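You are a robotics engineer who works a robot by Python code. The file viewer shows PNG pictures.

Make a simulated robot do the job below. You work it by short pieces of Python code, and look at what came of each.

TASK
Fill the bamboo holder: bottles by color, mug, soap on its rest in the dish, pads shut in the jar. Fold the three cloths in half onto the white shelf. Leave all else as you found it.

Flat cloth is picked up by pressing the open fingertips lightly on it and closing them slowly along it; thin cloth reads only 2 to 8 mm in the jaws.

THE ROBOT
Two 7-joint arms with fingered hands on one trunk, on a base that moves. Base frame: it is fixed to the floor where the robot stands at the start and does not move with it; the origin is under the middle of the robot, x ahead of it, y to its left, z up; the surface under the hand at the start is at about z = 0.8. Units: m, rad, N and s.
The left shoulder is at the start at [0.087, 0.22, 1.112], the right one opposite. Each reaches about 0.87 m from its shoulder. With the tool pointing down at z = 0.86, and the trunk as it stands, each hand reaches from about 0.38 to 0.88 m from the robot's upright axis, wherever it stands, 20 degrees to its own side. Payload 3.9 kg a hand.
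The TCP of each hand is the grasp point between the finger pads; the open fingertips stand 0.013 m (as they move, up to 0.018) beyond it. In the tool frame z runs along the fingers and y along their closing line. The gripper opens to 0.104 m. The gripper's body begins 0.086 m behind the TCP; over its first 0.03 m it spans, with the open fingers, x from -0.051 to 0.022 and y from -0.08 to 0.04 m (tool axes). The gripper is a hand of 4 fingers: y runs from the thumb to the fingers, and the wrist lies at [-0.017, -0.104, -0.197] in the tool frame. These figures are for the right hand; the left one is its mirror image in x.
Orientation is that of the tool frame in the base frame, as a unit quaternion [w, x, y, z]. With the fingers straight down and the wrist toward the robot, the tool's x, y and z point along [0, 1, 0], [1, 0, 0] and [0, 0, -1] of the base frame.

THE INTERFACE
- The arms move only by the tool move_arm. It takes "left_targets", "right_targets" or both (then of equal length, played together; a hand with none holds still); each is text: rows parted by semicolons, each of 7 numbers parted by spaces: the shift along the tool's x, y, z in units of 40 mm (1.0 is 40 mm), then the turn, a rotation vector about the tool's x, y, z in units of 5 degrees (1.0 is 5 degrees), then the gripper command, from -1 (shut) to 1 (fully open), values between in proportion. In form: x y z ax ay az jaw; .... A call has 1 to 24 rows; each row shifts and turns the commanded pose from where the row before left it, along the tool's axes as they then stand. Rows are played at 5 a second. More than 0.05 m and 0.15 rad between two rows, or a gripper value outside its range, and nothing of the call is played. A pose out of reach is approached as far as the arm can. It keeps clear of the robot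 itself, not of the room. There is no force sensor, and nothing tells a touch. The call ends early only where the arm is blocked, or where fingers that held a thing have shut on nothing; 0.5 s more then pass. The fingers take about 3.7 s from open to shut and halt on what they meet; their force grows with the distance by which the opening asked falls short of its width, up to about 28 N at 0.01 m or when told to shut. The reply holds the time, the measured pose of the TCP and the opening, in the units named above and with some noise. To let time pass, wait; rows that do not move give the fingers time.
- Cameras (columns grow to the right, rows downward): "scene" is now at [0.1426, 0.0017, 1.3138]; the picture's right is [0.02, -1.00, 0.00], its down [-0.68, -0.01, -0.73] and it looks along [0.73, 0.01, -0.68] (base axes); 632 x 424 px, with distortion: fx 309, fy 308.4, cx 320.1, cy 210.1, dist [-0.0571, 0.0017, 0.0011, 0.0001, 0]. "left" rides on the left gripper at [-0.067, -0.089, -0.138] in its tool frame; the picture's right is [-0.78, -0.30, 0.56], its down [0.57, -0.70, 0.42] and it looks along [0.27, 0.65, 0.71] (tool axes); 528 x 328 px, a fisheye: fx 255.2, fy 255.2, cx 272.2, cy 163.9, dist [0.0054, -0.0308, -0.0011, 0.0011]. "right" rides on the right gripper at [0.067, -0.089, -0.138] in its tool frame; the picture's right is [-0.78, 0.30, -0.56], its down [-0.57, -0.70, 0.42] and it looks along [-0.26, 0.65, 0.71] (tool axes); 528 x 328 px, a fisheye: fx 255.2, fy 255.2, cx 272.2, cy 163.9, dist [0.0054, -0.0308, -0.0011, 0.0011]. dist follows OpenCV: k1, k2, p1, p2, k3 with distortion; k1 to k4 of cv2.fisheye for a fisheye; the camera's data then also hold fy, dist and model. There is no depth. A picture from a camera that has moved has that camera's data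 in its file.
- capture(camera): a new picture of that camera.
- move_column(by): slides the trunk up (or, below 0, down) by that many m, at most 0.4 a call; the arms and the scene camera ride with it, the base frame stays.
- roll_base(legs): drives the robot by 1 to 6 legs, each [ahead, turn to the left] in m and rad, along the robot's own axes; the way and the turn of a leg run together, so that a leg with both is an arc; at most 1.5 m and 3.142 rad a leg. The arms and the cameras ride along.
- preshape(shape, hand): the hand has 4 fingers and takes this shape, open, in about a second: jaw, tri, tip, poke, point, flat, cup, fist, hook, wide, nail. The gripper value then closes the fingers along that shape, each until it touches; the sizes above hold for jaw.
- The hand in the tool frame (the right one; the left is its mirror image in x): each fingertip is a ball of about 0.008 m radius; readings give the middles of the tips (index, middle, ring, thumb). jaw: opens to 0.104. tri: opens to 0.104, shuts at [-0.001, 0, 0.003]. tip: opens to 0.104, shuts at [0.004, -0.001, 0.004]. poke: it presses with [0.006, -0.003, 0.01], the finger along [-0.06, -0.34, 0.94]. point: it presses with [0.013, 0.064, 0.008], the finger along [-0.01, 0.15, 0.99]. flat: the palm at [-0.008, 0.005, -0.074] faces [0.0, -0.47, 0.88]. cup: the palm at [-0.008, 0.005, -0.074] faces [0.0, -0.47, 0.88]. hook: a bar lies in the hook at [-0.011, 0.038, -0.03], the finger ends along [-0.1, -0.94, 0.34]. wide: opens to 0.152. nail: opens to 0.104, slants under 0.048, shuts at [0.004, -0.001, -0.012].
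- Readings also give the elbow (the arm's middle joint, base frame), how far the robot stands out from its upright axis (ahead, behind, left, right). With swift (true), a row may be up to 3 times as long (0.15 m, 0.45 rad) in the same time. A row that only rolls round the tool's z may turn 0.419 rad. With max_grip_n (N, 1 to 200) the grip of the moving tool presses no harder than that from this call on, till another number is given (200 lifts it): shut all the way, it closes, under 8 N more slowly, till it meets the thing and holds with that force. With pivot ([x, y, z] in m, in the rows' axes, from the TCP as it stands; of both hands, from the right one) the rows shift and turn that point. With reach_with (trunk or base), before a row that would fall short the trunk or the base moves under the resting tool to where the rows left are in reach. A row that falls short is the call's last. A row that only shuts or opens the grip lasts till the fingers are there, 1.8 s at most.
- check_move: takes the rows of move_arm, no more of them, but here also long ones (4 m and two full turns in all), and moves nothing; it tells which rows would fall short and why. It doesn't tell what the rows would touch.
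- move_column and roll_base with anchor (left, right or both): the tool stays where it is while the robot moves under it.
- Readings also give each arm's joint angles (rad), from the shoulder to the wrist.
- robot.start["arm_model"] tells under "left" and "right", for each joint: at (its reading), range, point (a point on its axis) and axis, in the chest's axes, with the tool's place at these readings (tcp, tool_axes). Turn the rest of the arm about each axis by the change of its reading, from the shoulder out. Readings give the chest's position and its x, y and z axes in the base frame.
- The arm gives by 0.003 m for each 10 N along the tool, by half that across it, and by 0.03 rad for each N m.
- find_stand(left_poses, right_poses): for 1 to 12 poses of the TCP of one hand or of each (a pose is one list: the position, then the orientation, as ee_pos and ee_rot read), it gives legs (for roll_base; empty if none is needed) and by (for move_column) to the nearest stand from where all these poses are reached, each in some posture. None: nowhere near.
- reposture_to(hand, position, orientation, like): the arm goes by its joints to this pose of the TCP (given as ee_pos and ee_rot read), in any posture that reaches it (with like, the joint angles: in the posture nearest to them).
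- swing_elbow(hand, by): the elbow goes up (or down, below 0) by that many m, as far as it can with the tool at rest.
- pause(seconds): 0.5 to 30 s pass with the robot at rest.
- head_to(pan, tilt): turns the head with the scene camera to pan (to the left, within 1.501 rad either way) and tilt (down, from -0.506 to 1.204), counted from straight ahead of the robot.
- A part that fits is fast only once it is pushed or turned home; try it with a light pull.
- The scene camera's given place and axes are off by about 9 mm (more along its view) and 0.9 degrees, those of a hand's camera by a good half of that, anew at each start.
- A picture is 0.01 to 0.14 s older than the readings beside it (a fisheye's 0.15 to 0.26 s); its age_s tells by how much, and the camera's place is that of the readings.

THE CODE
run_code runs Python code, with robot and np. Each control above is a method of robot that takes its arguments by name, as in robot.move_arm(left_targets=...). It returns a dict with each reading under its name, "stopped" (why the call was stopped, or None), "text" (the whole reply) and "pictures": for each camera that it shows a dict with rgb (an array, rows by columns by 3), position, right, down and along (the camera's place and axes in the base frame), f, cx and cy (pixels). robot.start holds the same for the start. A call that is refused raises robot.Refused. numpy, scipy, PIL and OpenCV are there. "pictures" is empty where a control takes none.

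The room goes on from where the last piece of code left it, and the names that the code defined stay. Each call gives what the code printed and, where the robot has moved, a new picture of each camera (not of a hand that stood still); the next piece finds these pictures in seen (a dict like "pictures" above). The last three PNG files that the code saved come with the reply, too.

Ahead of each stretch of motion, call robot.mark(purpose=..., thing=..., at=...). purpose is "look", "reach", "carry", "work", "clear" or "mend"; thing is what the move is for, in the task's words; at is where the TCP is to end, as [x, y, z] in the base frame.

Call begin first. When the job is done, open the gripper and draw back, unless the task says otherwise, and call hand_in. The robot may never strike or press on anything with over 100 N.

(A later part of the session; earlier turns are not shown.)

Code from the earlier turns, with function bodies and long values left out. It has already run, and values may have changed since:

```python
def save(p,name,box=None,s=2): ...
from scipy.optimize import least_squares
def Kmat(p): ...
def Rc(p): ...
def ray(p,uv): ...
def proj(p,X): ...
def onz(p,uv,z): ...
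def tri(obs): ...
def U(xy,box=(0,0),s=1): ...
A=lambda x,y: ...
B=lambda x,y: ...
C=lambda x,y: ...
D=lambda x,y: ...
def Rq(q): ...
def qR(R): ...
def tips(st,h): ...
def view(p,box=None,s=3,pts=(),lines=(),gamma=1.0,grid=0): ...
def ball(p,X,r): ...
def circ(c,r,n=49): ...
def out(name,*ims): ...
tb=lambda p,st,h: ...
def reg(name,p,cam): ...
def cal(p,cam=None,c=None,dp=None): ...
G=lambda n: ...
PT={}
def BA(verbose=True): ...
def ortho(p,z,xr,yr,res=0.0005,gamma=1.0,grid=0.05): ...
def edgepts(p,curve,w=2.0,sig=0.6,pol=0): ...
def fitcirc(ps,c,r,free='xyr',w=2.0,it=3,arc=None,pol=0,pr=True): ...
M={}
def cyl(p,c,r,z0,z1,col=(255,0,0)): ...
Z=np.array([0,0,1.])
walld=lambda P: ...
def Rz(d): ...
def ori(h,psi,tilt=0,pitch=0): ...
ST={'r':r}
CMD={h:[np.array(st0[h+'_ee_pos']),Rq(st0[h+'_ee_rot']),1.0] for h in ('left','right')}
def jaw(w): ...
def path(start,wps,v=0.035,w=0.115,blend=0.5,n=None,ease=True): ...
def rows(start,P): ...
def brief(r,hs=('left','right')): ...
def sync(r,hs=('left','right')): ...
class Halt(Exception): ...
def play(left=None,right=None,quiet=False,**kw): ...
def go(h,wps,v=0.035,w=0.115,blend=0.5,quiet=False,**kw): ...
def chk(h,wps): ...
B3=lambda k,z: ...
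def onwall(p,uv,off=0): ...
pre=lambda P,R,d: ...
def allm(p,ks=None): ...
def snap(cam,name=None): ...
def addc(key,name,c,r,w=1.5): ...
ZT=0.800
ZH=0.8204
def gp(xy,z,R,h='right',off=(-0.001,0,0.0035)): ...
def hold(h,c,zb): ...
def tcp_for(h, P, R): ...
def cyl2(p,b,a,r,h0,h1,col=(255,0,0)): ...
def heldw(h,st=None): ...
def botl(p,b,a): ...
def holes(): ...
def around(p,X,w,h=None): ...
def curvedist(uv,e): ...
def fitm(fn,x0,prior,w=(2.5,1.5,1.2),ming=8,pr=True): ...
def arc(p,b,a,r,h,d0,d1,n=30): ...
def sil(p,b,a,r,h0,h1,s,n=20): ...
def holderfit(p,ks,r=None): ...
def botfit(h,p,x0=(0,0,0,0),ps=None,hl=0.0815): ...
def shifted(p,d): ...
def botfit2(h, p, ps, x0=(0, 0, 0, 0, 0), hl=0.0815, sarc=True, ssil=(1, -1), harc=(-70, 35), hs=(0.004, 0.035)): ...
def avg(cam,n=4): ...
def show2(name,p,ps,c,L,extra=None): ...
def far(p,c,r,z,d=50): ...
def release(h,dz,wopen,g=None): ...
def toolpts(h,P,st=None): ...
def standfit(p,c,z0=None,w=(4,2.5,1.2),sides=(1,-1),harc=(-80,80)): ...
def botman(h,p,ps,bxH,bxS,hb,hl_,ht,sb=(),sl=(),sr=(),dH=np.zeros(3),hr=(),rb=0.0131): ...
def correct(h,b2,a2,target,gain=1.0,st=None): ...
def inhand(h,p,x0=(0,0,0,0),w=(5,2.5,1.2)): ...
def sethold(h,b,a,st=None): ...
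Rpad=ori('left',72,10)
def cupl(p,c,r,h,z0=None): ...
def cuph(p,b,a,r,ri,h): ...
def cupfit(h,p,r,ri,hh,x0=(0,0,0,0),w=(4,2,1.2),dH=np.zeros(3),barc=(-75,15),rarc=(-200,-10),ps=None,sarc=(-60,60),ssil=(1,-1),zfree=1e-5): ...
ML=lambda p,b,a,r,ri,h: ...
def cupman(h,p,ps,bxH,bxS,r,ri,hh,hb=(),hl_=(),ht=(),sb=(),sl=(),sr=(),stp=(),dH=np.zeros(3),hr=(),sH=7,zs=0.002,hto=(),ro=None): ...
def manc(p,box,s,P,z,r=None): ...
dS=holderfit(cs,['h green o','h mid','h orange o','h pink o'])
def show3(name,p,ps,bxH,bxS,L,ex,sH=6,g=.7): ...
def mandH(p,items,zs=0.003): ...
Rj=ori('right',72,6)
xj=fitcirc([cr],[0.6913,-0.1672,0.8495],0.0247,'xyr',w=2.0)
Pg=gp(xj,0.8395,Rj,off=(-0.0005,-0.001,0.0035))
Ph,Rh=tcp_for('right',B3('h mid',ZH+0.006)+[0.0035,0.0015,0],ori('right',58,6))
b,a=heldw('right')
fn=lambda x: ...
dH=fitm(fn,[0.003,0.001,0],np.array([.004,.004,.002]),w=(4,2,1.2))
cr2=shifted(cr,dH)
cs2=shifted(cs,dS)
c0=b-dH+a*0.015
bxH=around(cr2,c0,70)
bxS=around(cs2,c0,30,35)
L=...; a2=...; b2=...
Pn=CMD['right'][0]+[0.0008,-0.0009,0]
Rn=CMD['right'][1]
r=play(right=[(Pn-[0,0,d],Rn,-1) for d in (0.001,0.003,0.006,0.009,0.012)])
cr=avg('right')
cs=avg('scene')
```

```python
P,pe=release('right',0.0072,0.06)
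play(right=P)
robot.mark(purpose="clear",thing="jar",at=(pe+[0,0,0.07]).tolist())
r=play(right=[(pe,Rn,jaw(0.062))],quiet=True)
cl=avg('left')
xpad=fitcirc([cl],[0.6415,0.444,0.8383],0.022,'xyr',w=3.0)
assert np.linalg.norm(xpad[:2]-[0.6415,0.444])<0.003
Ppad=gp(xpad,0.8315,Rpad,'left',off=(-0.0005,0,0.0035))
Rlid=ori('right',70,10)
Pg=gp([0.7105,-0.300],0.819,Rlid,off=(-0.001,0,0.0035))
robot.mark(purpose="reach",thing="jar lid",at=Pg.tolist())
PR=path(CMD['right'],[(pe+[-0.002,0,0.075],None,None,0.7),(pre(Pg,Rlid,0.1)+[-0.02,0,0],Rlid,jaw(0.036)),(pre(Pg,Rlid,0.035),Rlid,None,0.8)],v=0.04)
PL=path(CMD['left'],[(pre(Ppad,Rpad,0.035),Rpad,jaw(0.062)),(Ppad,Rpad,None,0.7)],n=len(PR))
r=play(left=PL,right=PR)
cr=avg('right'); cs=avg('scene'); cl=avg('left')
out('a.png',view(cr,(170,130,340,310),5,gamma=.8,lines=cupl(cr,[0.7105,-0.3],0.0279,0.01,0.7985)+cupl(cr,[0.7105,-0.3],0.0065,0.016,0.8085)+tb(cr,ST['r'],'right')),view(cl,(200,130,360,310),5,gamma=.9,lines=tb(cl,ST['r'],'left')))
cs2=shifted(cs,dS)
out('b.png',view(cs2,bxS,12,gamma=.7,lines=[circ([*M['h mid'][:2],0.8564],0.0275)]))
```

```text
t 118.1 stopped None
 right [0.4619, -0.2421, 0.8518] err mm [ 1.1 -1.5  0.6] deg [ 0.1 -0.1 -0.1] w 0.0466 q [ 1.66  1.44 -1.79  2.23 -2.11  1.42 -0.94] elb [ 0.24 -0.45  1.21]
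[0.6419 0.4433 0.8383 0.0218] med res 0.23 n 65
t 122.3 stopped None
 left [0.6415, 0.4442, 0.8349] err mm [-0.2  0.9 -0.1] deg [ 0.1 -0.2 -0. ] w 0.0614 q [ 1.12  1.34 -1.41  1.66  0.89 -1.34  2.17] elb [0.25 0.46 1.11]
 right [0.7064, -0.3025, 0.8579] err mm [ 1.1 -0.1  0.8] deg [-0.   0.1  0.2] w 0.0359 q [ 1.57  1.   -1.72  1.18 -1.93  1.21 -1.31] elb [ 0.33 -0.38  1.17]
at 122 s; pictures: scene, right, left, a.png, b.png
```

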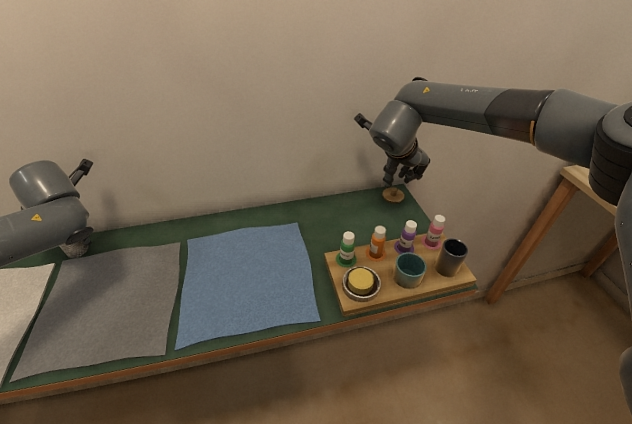

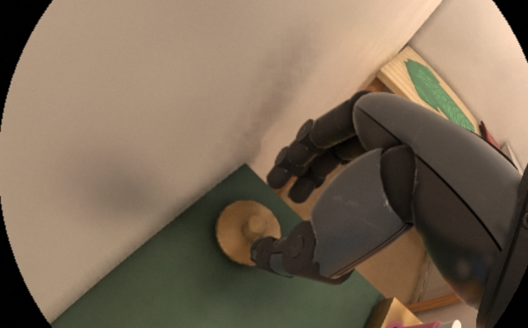

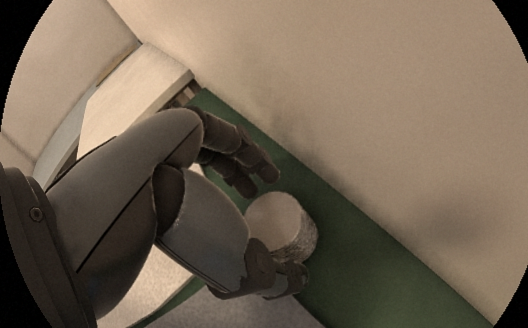

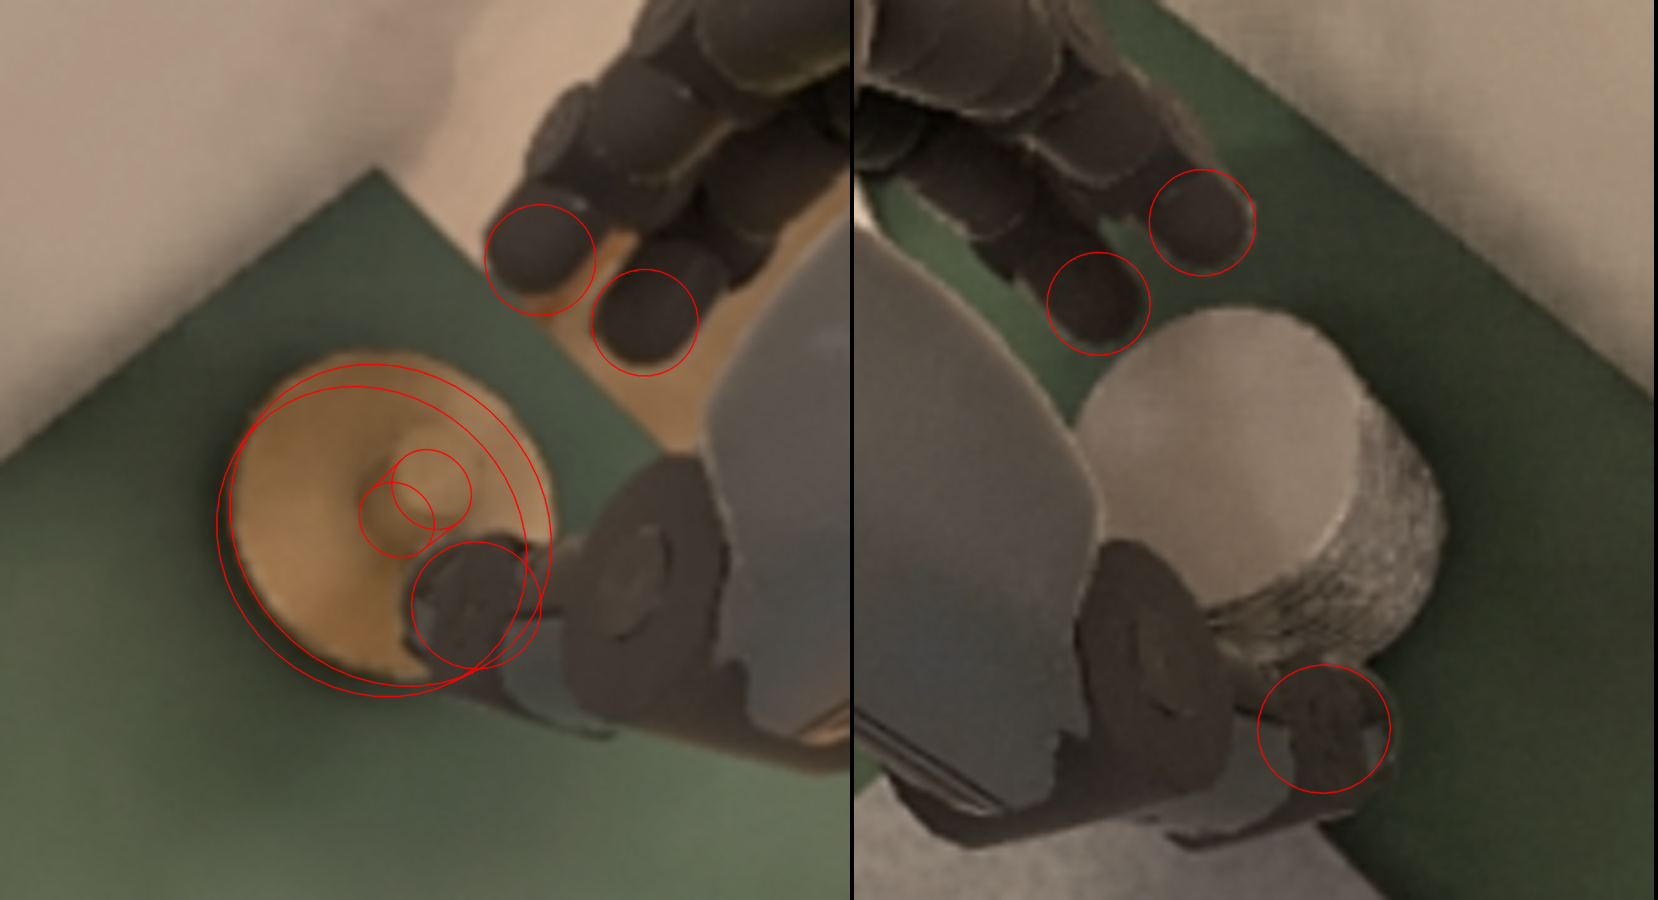

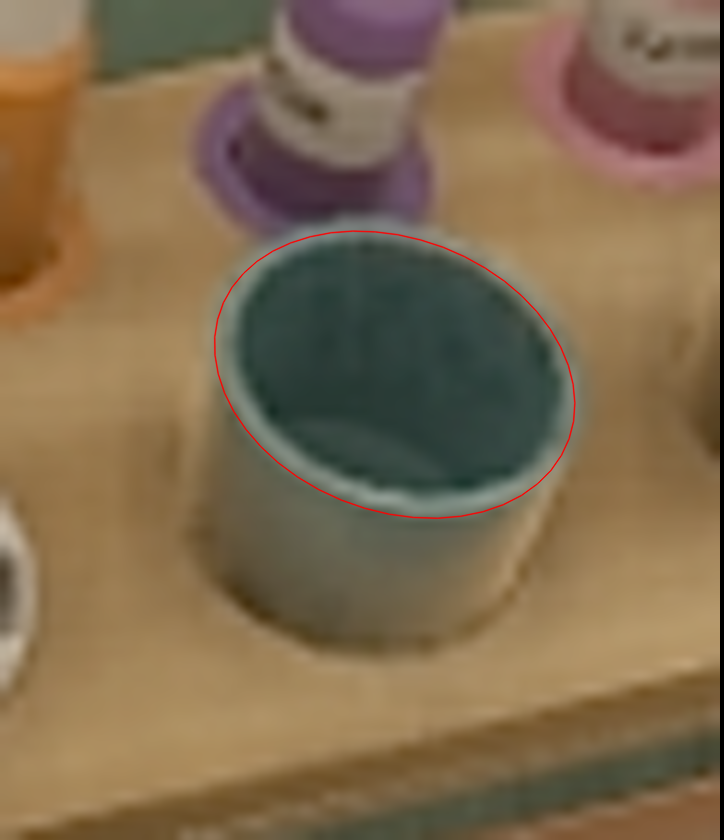

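```python
xl=fitcirc([cr],onz(cr,U((393,513),(170,130),5),0.8098),0.028,'xyr',w=2.0)
print(onz(cr,U((440,465),(170,130),5),0.826),onz(cr,U((440,465),(170,130),5),0.828))
Pg=gp(xl,0.8205,Rlid,off=(-0.001,-0.001,0.0035))
robot.mark(purpose="reach",thing="jar lid and pads",at=Pg.tolist())
go('right',[(Pg,Rlid,jaw(0.03))],v=0.014)
r=play(right=[(Pg,Rlid,-1.0)],left=[(Ppad,Rpad,-1.0)],max_grip_n=7); print(r['right_fingertips'],r['left_fingertips'])
cr=avg('right'); cl=avg('left')
out('a.png',view(cr,(170,130,340,310),5,gamma=.8,lines=[circ(xl[:3],0.028)]),view(cl,(200,130,360,310),5,gamma=.9,lines=cupl(cl,xpad,0.0218,0.0383)))
```

```text
[ 0.7112 -0.3013  0.8098  0.0283] med res 0.24 n 68
[ 0.7124 -0.303   0.826 ] [ 0.7124 -0.3019  0.828 ]
t 123.6 stopped None
 right [0.7131, -0.3025, 0.8242] err mm [ 1.2 -0.5  0.1] deg [-0.1  0.1  0.3] w 0.0300 q [ 1.52  0.95 -1.73  1.11 -1.95  1.16 -1.3 ] elb [ 0.34 -0.37  1.15]
t 125.5 stopped None
 left [0.6416, 0.4443, 0.8348] err mm [-0.1  1.  -0.2] deg [ 0.1 -0.2 -0. ] w 0.0355 q [ 1.12  1.34 -1.41  1.66  0.89 -1.34  2.17] elb [0.25 0.46 1.11]
 right [0.713, -0.3024, 0.8246] err mm [ 1.1 -0.4  0.5] deg [-0.1  0.1  0.3] w 0.0063 q [ 1.52  0.95 -1.73  1.11 -1.95  1.16 -1.3 ] elb [ 0.34 -0.37  1.15]
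[[0.0072, 0.0071, 0.0043], [-0.0108, 0.0141, 0.0047], [-0.0295, -0.0067, -0.0589], [0.0001, -0.0128, 0.0033]] [[-0.0092, 0.0242, 0.0041], [0.0106, 0.0246, 0.0042], [0.0305, -0.0076, -0.0598], [-0.0001, -0.0294, 0.0029]]
at 125 s; pictures: scene, right, left, a.png
```

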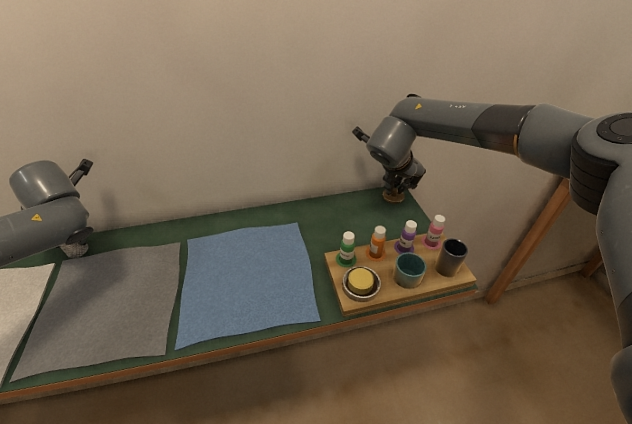

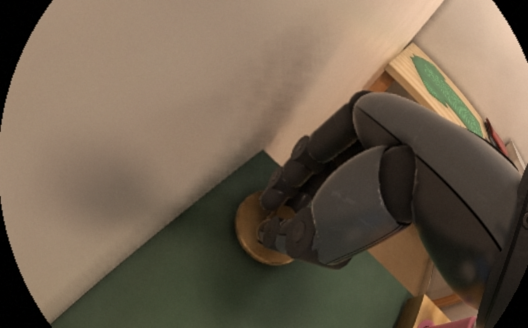

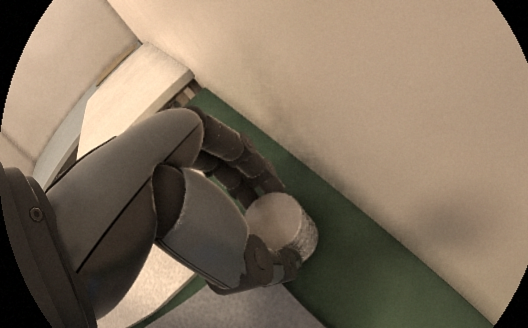

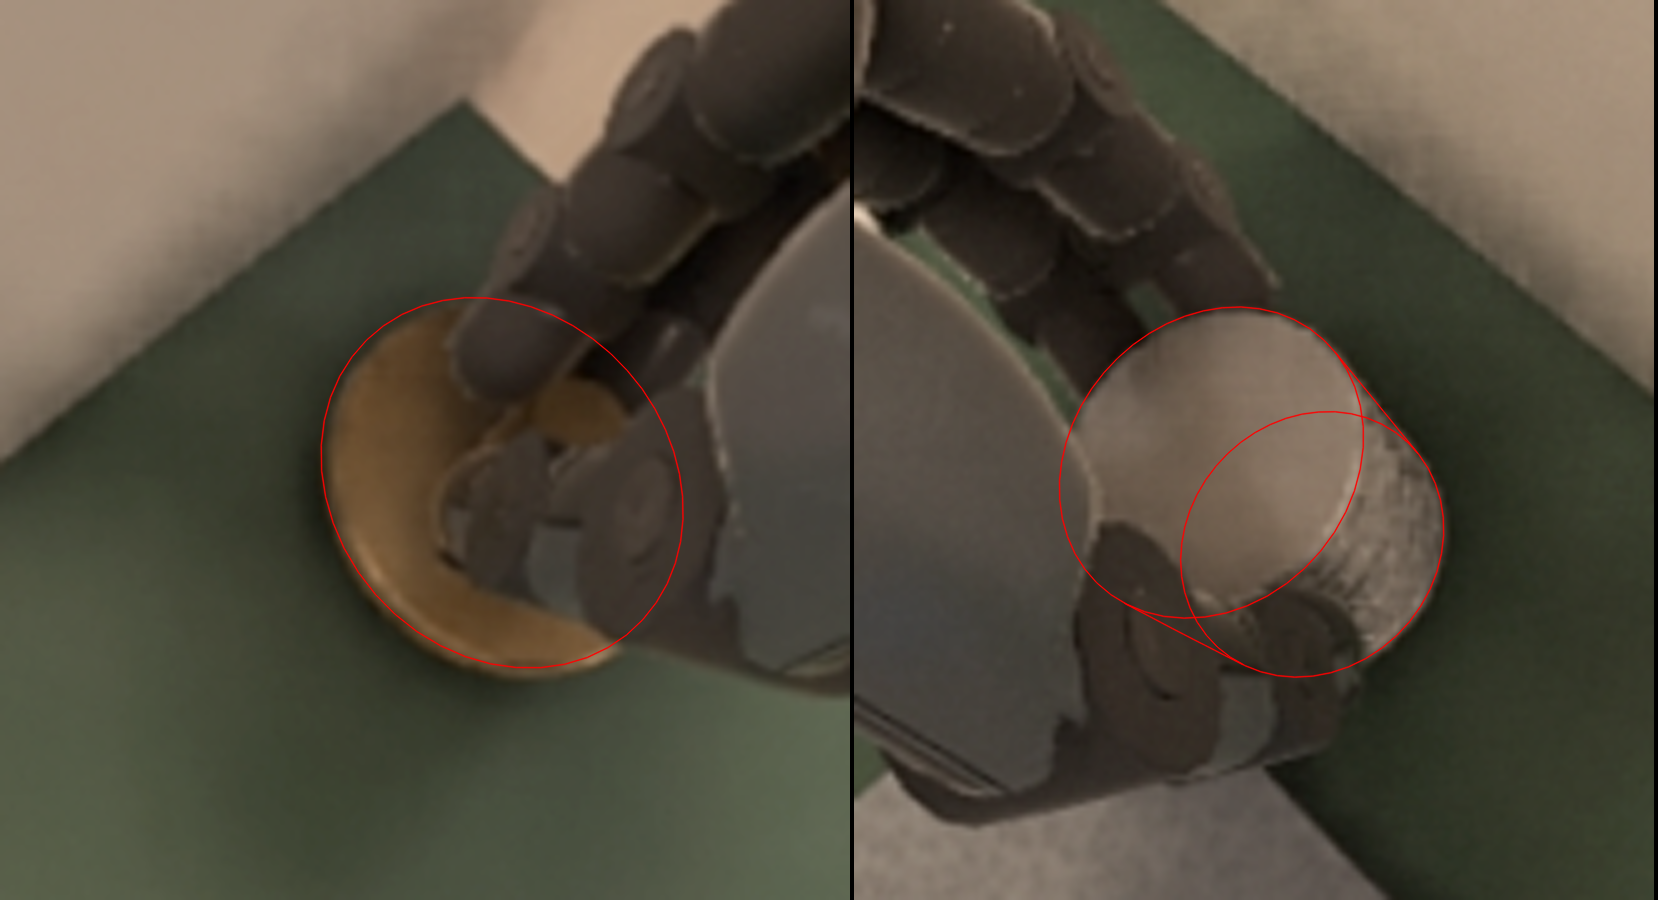

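```python
hold('left',xpad,ZT); hold('right',xl,0.8098)
ZJ=0.857
Ph,Rh=tcp_for('left',B3('h mid',ZJ+0.006),ori('left',5,10))
chk('left',[(Ppad+[-0.02,0,0.05],Rpad),(Ph+[0,0.05,0.04],Rh),(Ph-[0,0,0.03],Rh)])
robot.mark(purpose="carry",thing="pads",at=(Ph-[0,0,0.028]).tolist())
PR=path(CMD['right'],[(Pg+[-0.004,0,0.025],None,None,0.4),(np.array([0.66,-0.325,0.93]),ori('right',25,10),None)],v=0.03)
PL=path(CMD['left'],[(Ppad+[-0.008,0,0.035],None,None,0.6),(np.array([0.54,0.25,0.92]),ori('left',50,10),None),(Ph+[0,0.06,0.035],Rh,None),(Ph+[0,0,0.02],Rh,None,0.8),(Ph,Rh,None,0.5)],v=0.044)
r=play(left=PL,right=PR)
cl=avg('left'); cr=avg('right'); cs=avg('scene'); b,a=heldw('left')
jarc=[circ(B3('h mid',ZJ),0.0275),circ(B3('h mid',ZJ),0.0247)]
out('a.png',view(cl,(180,110,460,328),5,gamma=.8,lines=cuph(cl,b,a,.0218,.0218,.0383)+jarc+holes()))
out('b.png',view(cr,(170,130,340,310),5,gamma=.8))
```

```text
every row is in reach
left fingertips at the last pose, as now bent (base frame): [[0.481, -0.245, 0.866], [0.478, -0.226, 0.862], [0.442, -0.201, 0.922], [0.427, -0.245, 0.865]]
t 130.1 stopped None
 left [0.4557, -0.2396, 0.8974] err mm [-0.1  0.7 -0.6] deg [ 0.   0.2 -0.1] w 0.0355 q [ 1.6   0.14 -1.45  1.71  0.89 -1.58  2.16] elb [0.37 0.14 1.12]
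 right [0.6614, -0.3256, 0.9303] err mm [ 1.4 -0.6  0.3] deg [ 0.1 -0.1 -0.1] w 0.0085 q [ 1.57  1.46 -1.66  1.48 -1.63  0.79 -2.27] elb [ 0.23 -0.46  1.2 ]
at 130 s; pictures: scene, right, left, a.png, b.png
```

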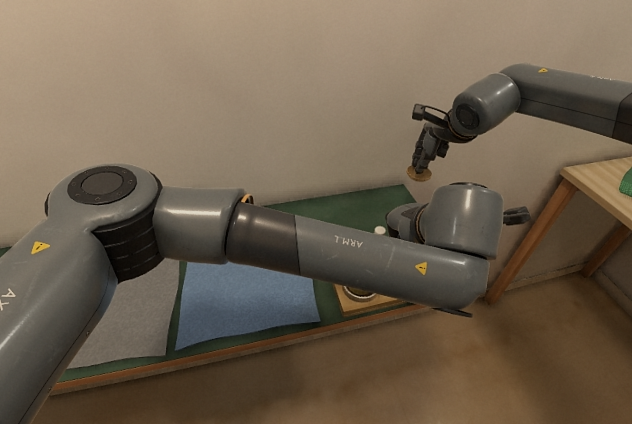

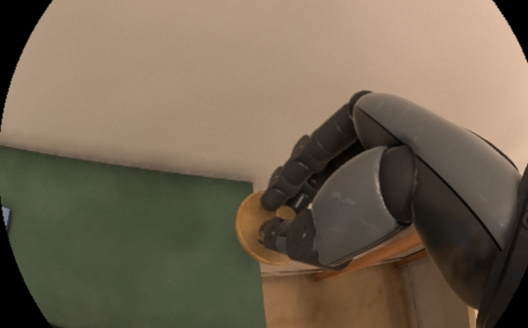

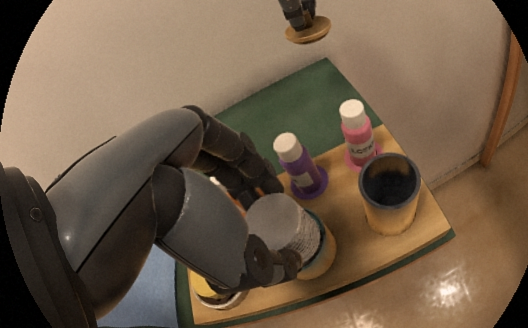

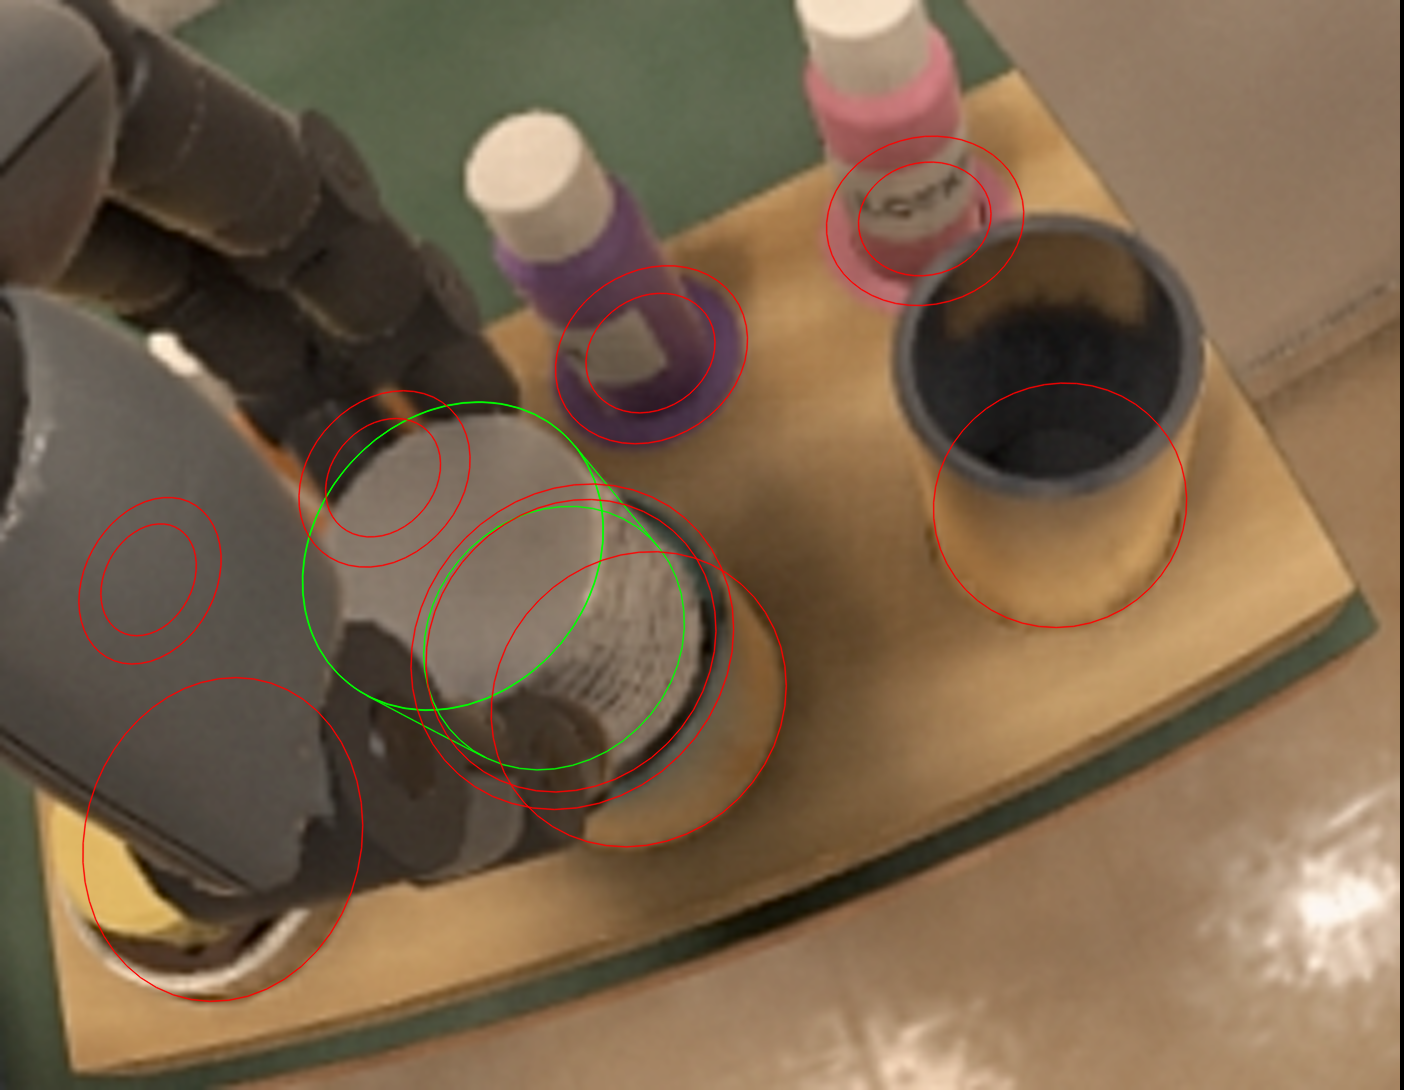

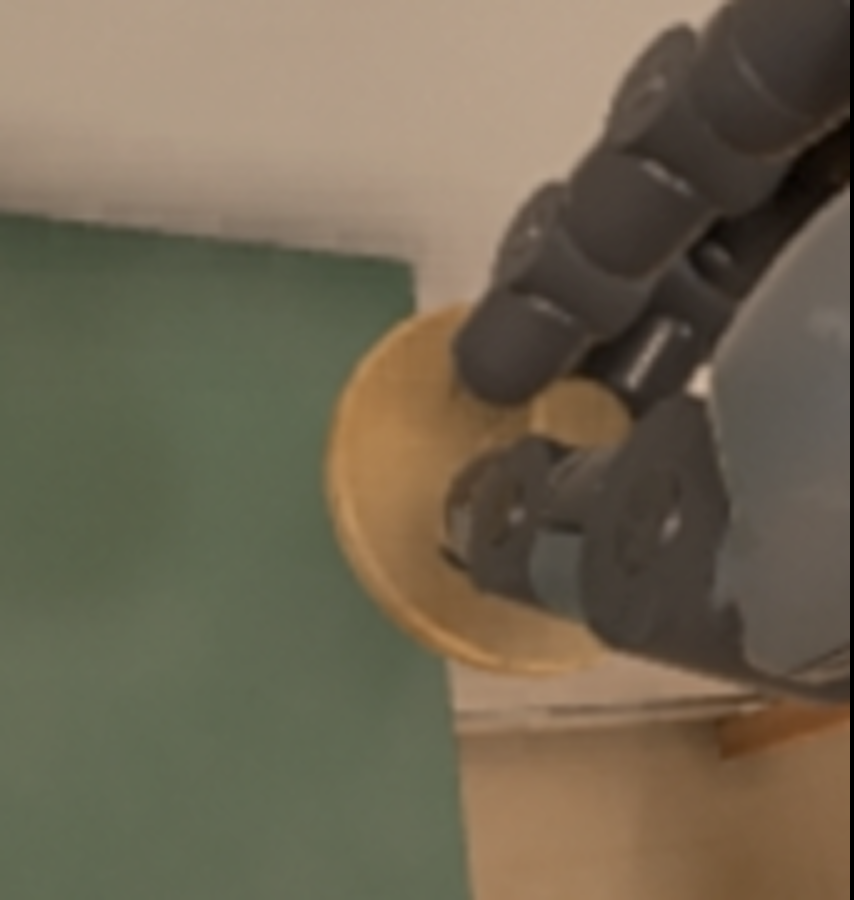

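```python
bxH=(180,110,460,328)
fn=lambda x:[(cl,arc(cl,M['h purple'][:3]+x,Z,0.021,0,-100,100,40)),(cl,arc(cl,M['h pink'][:3]+x,Z,0.021,0,-130,-30,25)),(cl,np.linspace(PT['holder NL'],PT['holder NR'],50)[2:-2]+x),(cl,np.linspace(PT['holder FR'],PT['holder NR'],30)[16:-1]+x)]
dH=fitm(fn,[0,0.001,0],np.array([.004,.004,.002]),w=(3,2,1.2))
cl2=shifted(cl,dH)
xjr=manc(cl2,bxH,5,[(640,493),(700,545),(730,620),(712,700),(660,775),(600,808)],ZJ,0.0277)
b2,a2,L=cupman('left',cl2,None,bxH,bxS,0.0218,0.0218,0.0383,hb=[(640,510),(680,565),(700,630),(692,690),(655,745),(612,772)],ht=[(325,515),(370,445),(440,415),(520,412),(575,450),(600,520),(585,600),(540,665)],dH=dH,sH=5,zs=0.001) if False else (None,None,None)
b,a=heldw('left'); b=b-dH
pb=manc(cl2,bxH,5,[(640,510),(680,565),(700,630),(692,690),(655,745),(612,772)],b[2],0.0218)
pt=manc(cl2,bxH,5,[(325,515),(370,445),(440,415),(520,412),(575,450),(600,520),(585,600),(540,665)],b[2]+0.0383,0.0218)
print(b,M['h mid'])
out('a.png',view(cl2,(230,170,350,300),8,gamma=.8,lines=[(circ(pb[:3],.0218),(0,255,0)),(circ(pt[:3],.0218),(0,255,0))]+jarc),view(cl,(270,0,350,60),8))
```

```text
fit mm [ 0.1  1.5 -2.2] med res px 0.21 [40, 23, 45, 12]
circle [ 0.4561 -0.2408  0.03  ] [ 0.7 -0.3  0.1 -0.5  0.3  0.5]
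circle [ 0.4533 -0.2441  0.03  ] [ 1.9 -0.9 -0.8  0.   0.6  0.7]
circle [ 0.4549 -0.2411  0.03  ] [-1.2  0.3 -0.6  0.1  0.1 -0.3 -0.6 -0.5]
[ 0.4555 -0.2412  0.8646] [ 0.4558 -0.2404  0.8204  0.0286]
at 130 s; pictures: a.png
```

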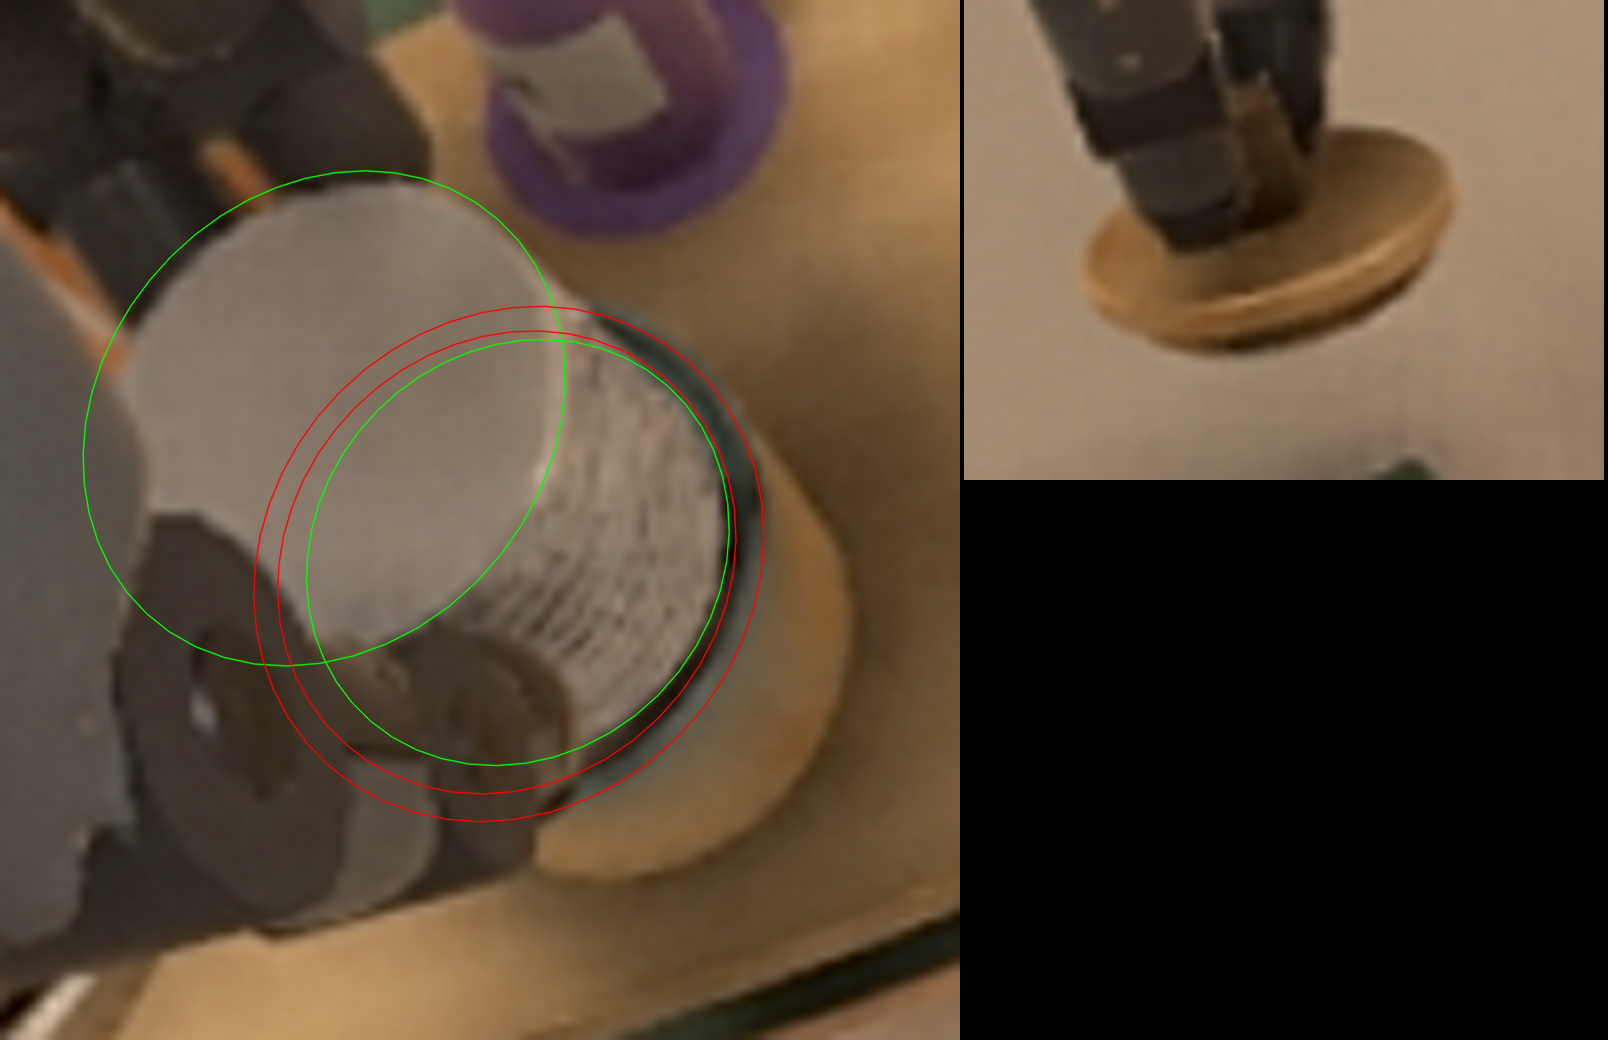

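```python
b2=np.array([0.4538,-0.2439,0.8638]); a2=np.array([0.04,0.07,0.997])
sethold('left',b2+dH,a2)
Pn,Rn=correct('left',b2,a2,[0.456,-0.2407],0.9)
robot.mark(purpose="carry",thing="pads",at=(Pn-[0,0,0.026]).tolist())
CL0=cl2
r=play(left=[(Pn-[0,0,d],Rn,-1) for d in (0.0,0.001,0.004,0.009,0.015,0.021,0.025)])
cl=avg('left'); b,a=heldw('left')
out('a.png',view(cl,(230,170,350,300),8,gamma=.8,lines=cuph(cl,b,a,.0218,.0218,.0383)))
```

```text
t 131.9 stopped None
 left [0.4563, -0.2388, 0.8724] err mm [-0.4  0.1 -0.5] deg [-0.1  0.1  0.1] w 0.0366 q [ 1.61  0.09 -1.52  1.67  0.87 -1.58  2.18] elb [0.37 0.13 1.11]
at 132 s; pictures: scene, left, a.png
```

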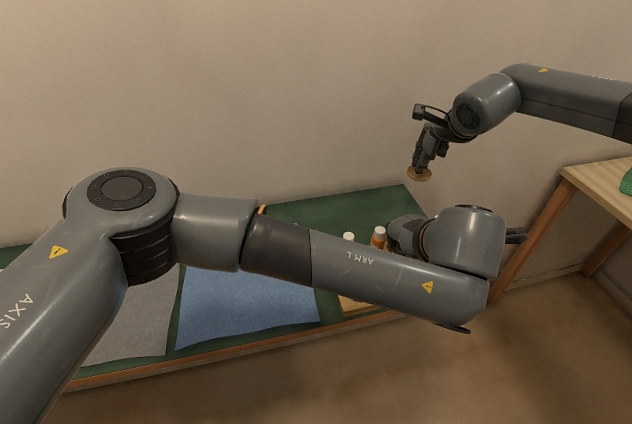

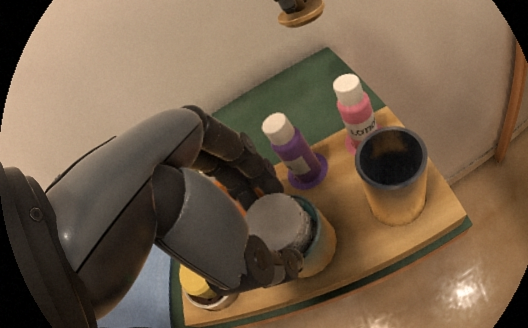

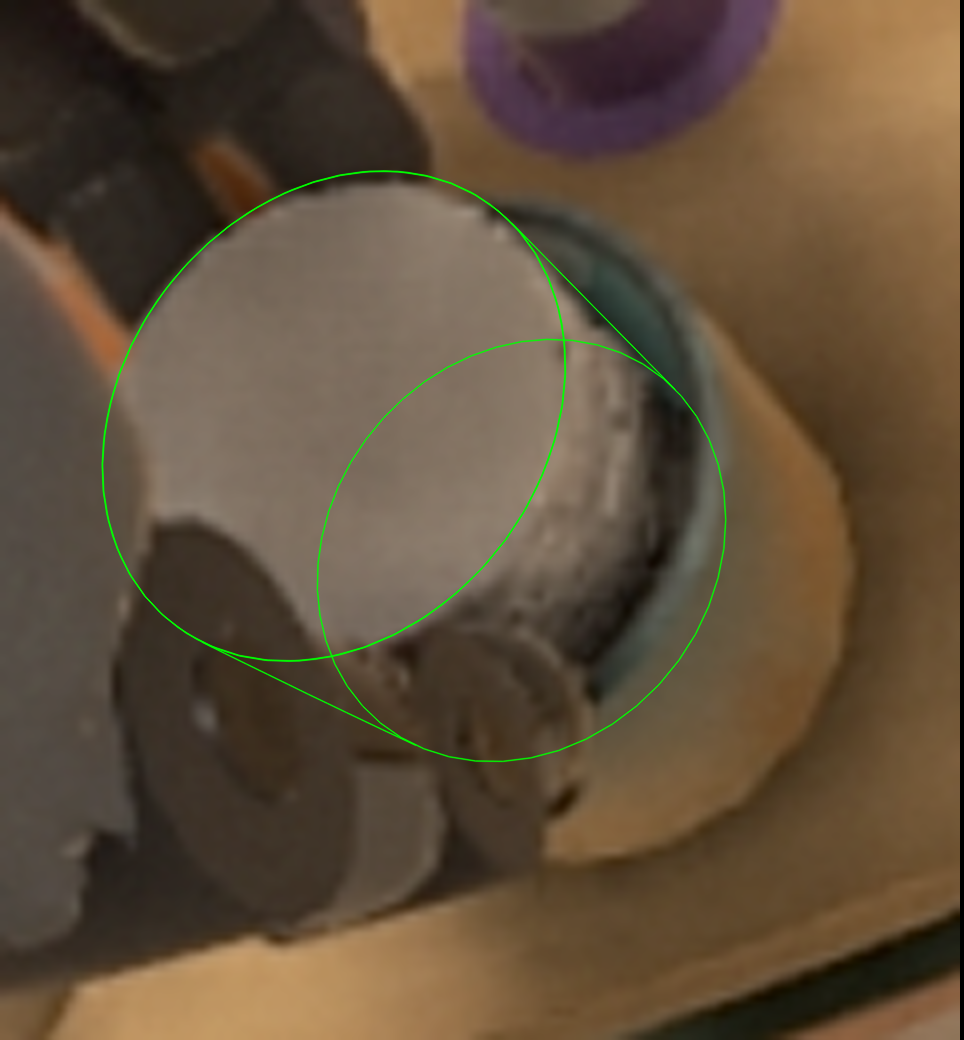

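```python
pe=CMD['left'][0]-[0,0,0.0025]; Rn=CMD['left'][1]
robot.mark(purpose="clear",thing="pads",at=(pe+[0,0,0.06]).tolist())
r=play(left=[(pe,Rn,-1),(pe,Rn,jaw(0.052))])
cl=avg('left'); cr=avg('right'); cs=avg('scene'); b,a=heldw('right')
def lidl(p,b,a): return [(arc(p,b,a,0.028,0,0,360,60),(0,255,0)),(arc(p,b,a,0.028,-0.004,-90,90,30),(0,255,0)),(arc(p,b,a,0.0235,-0.0095,-90,90,30),(0,255,0)),(arc(p,b,a,0.0068,0.017,0,360,30),(0,255,0))]
out('a.png',view(cl,(230,170,350,300),6,gamma=.8),view(CL0,(270,0,350,60),10,lines=lidl(CL0,b,a)))
out('b.png',view(cr,(220,170,320,280),8,gamma=.7,lines=lidl(cr,b,a)),view(cs,around(cs,b,22),16,gamma=.7,lines=lidl(cs,b,a)))
```

```text
t 133.6 stopped None
 left [0.4564, -0.2389, 0.8696] err mm [-0.3  0.  -0.8] deg [-0.1  0.1  0.1] w 0.0525 q [ 1.61  0.09 -1.53  1.66  0.87 -1.58  2.18] elb [0.37 0.13 1.11]
at 134 s; pictures: scene, left, a.png, b.png
```

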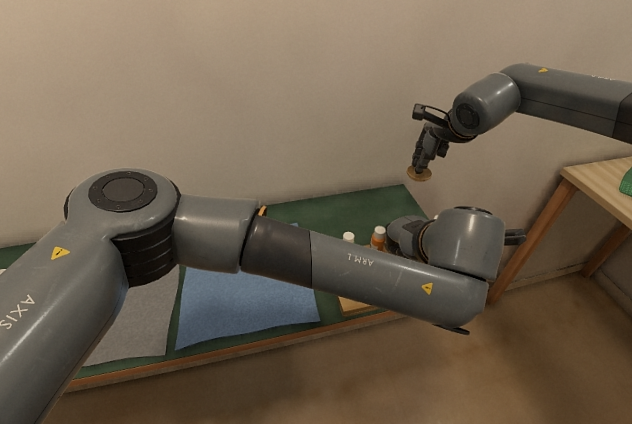

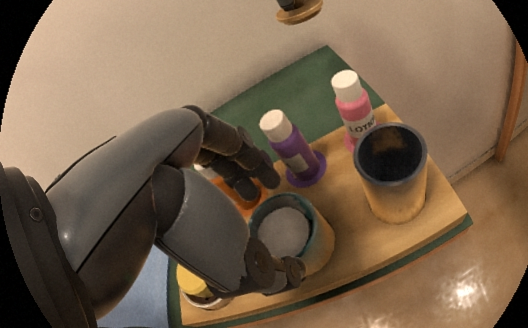

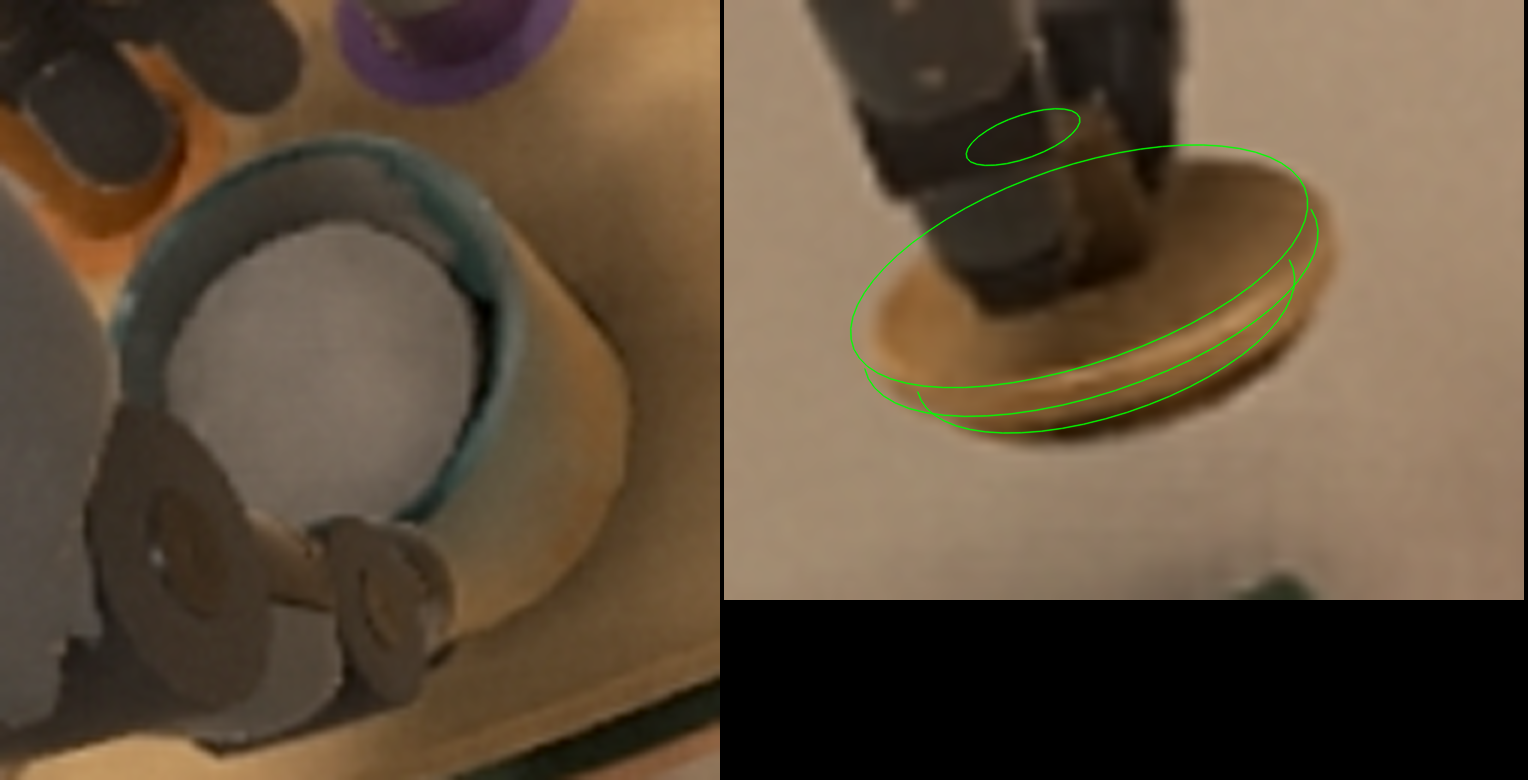

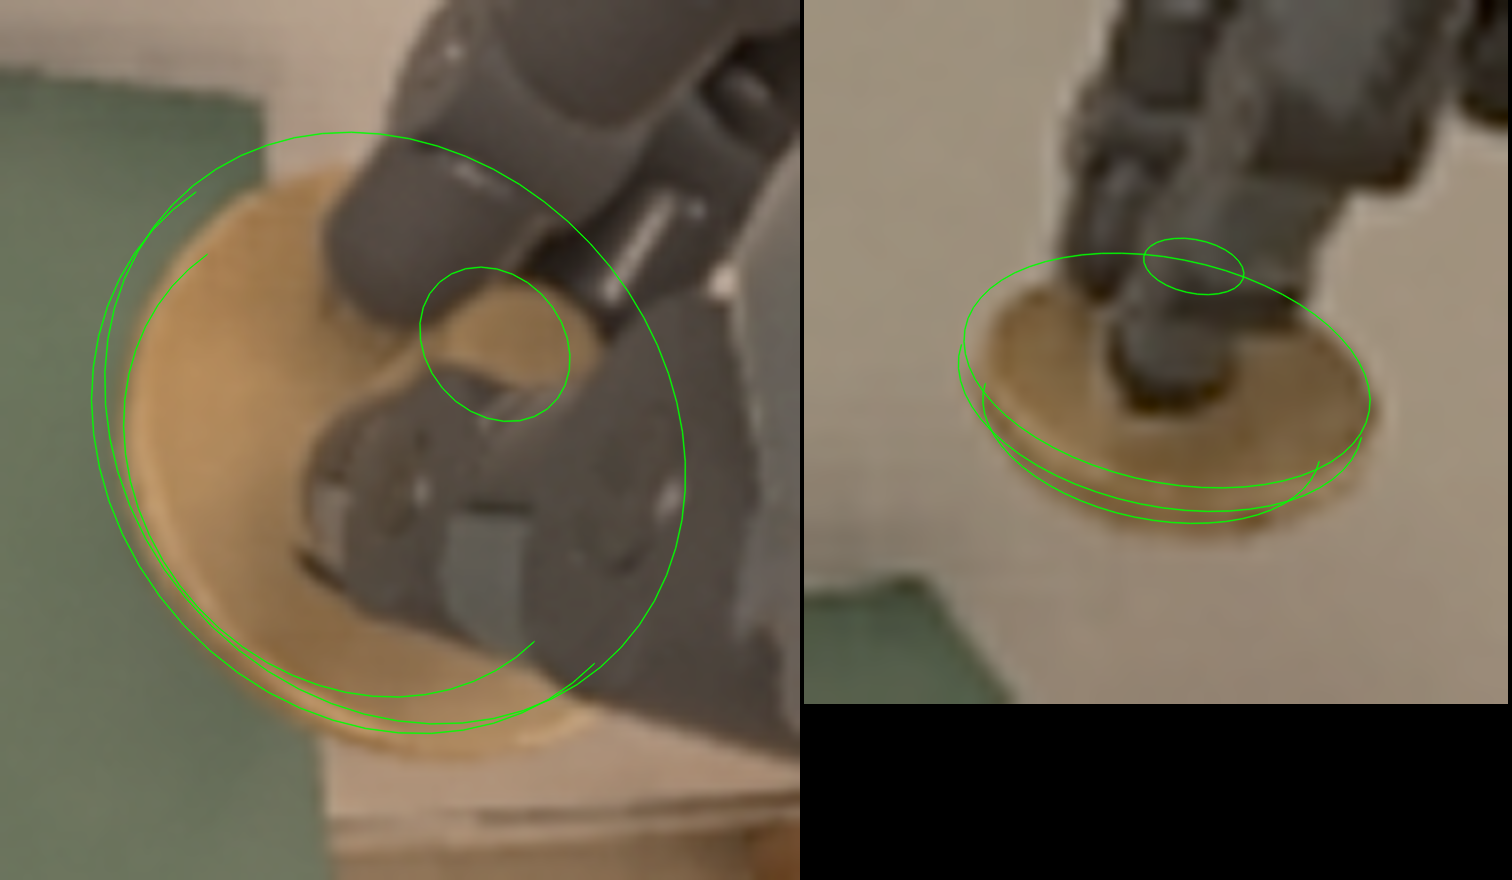

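```python
bS=around(cs,b,22)
Hr=lambda P:U(np.array(P,float),(220,170),8); Hs=lambda P:U(np.array(P,float)-[804,0],bS,16); Hl=lambda P:U(np.array(P,float)-[724,0],(270,0),10)
def lidm(x):
    b2=b+x[:3]; a2=a+[x[3],x[4],0]; a2/=np.linalg.norm(a2); bl=b2+x[5:8]; bs=b2+x[8:11]; rp=x[11]+0.0238; tf=0.004+x[12]
    return b2,a2,[(cr,arc(cr,b2,a2,0.028,0,0,360,120),Hr([(350,167),(280,180),(215,222),(160,290),(128,380)])),
     (cr,arc(cr,b2,a2,0.028,-tf,0,360,120),Hr([(125,460),(150,560),(200,640),(280,715),(380,755),(460,760),(540,745),(590,715)])),
     (cr,arc(cr,b2,a2,0.0066,0.017,0,360,60),Hr([(445,330),(470,295),(520,280),(570,300),(598,345)])),
     (cs,arc(cs,bs,a2,0.028,0,0,360,120),Hs([(985,350),(1005,305),(1050,285),(1320,335),(1360,370),(1378,420)])),
     (cs,arc(cs,bs,a2,0.028,-tf,-100,100,80),Hs([(985,390),(1355,485)])),
     (cs,arc(cs,bs,a2,rp,-0.0095,-100,100,80),Hs([(1130,532),(1200,543),(1280,528)])),
     (CL0,arc(CL0,bl,a2,0.028,0,70,290,120),Hl([(875,320),(900,270),(1200,158),(1280,172),(1325,210)])),
     (CL0,arc(CL0,bl,a2,0.028,-tf,-100,100,80),Hl([(880,365),(960,415),(1060,415),(1180,378),(1280,320),(1335,255)])),
     (CL0,arc(CL0,bl,a2,rp,-0.0095,-100,100,80),Hl([(990,438),(1070,442),(1180,415),(1270,365)]))]
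pri=np.array([.004,.004,.002,.15,.15,.003,.003,.003,.002,.002,.002,.001,.001])
s_=least_squares(lambda x:np.concatenate([curvedist(proj(p,c),e)/0.4 for p,c,e in lidm(x)[2]]+[x/pri]),np.zeros(13),x_scale=pri,loss='soft_l1')
b2,a2,L=lidm(s_.x); print(s_.x,np.round(s_.fun*.4,1)); print(b2,a2)
out('a.png',view(cr,(220,170,320,280),6,gamma=.7,lines=[l[1] for l in L if l[0] is cr]),view(CL0,(270,0,350,60),8,lines=[l[1] for l in L if l[0] is CL0]))
assert a2[2]>0.98
sethold('right',b2,a2)
Ph,Rh=tcp_for('right',B3('h mid',ZJ+0.0095+0.005)+[0.0022,0.0007,0.001],ori('right',60,10))
print(Ph)
```

```text
[-0.0024 -0.0023  0.0007  0.0594 -0.0087 -0.0008  0.0013 -0.0012  0.0001  0.001  -0.0019  0.0014  0.0005] [ 0.4  0.2  0.6  0.3 -0.7  0.7  0.1 -0.2 -0.8 -0.5  0.  -0.   0.4 -1.2 -0.7 -1.  -1.4 -0.8  0.5 -0.1 -0.1  0.2  0.3  0.3  0.9  0.  -0.1 -0.2  0.3
  0.3 -1.1 -0.4  0.4  0.1 -0.2  0.7 -0.2 -0.2  0.1  0.1  0.8 -0.2 -0.6 -0.3 -0.2 -0.2  0.1  0.2 -0.  -0.1  0.2 -0.2  0.   0.2 -0.4  0.6  0.2]
[ 0.6578 -0.3282  0.9167] [ 0.0564 -0.0134  0.9983]
[ 0.4616 -0.2393  0.8863]
at 134 s; pictures: a.png
```

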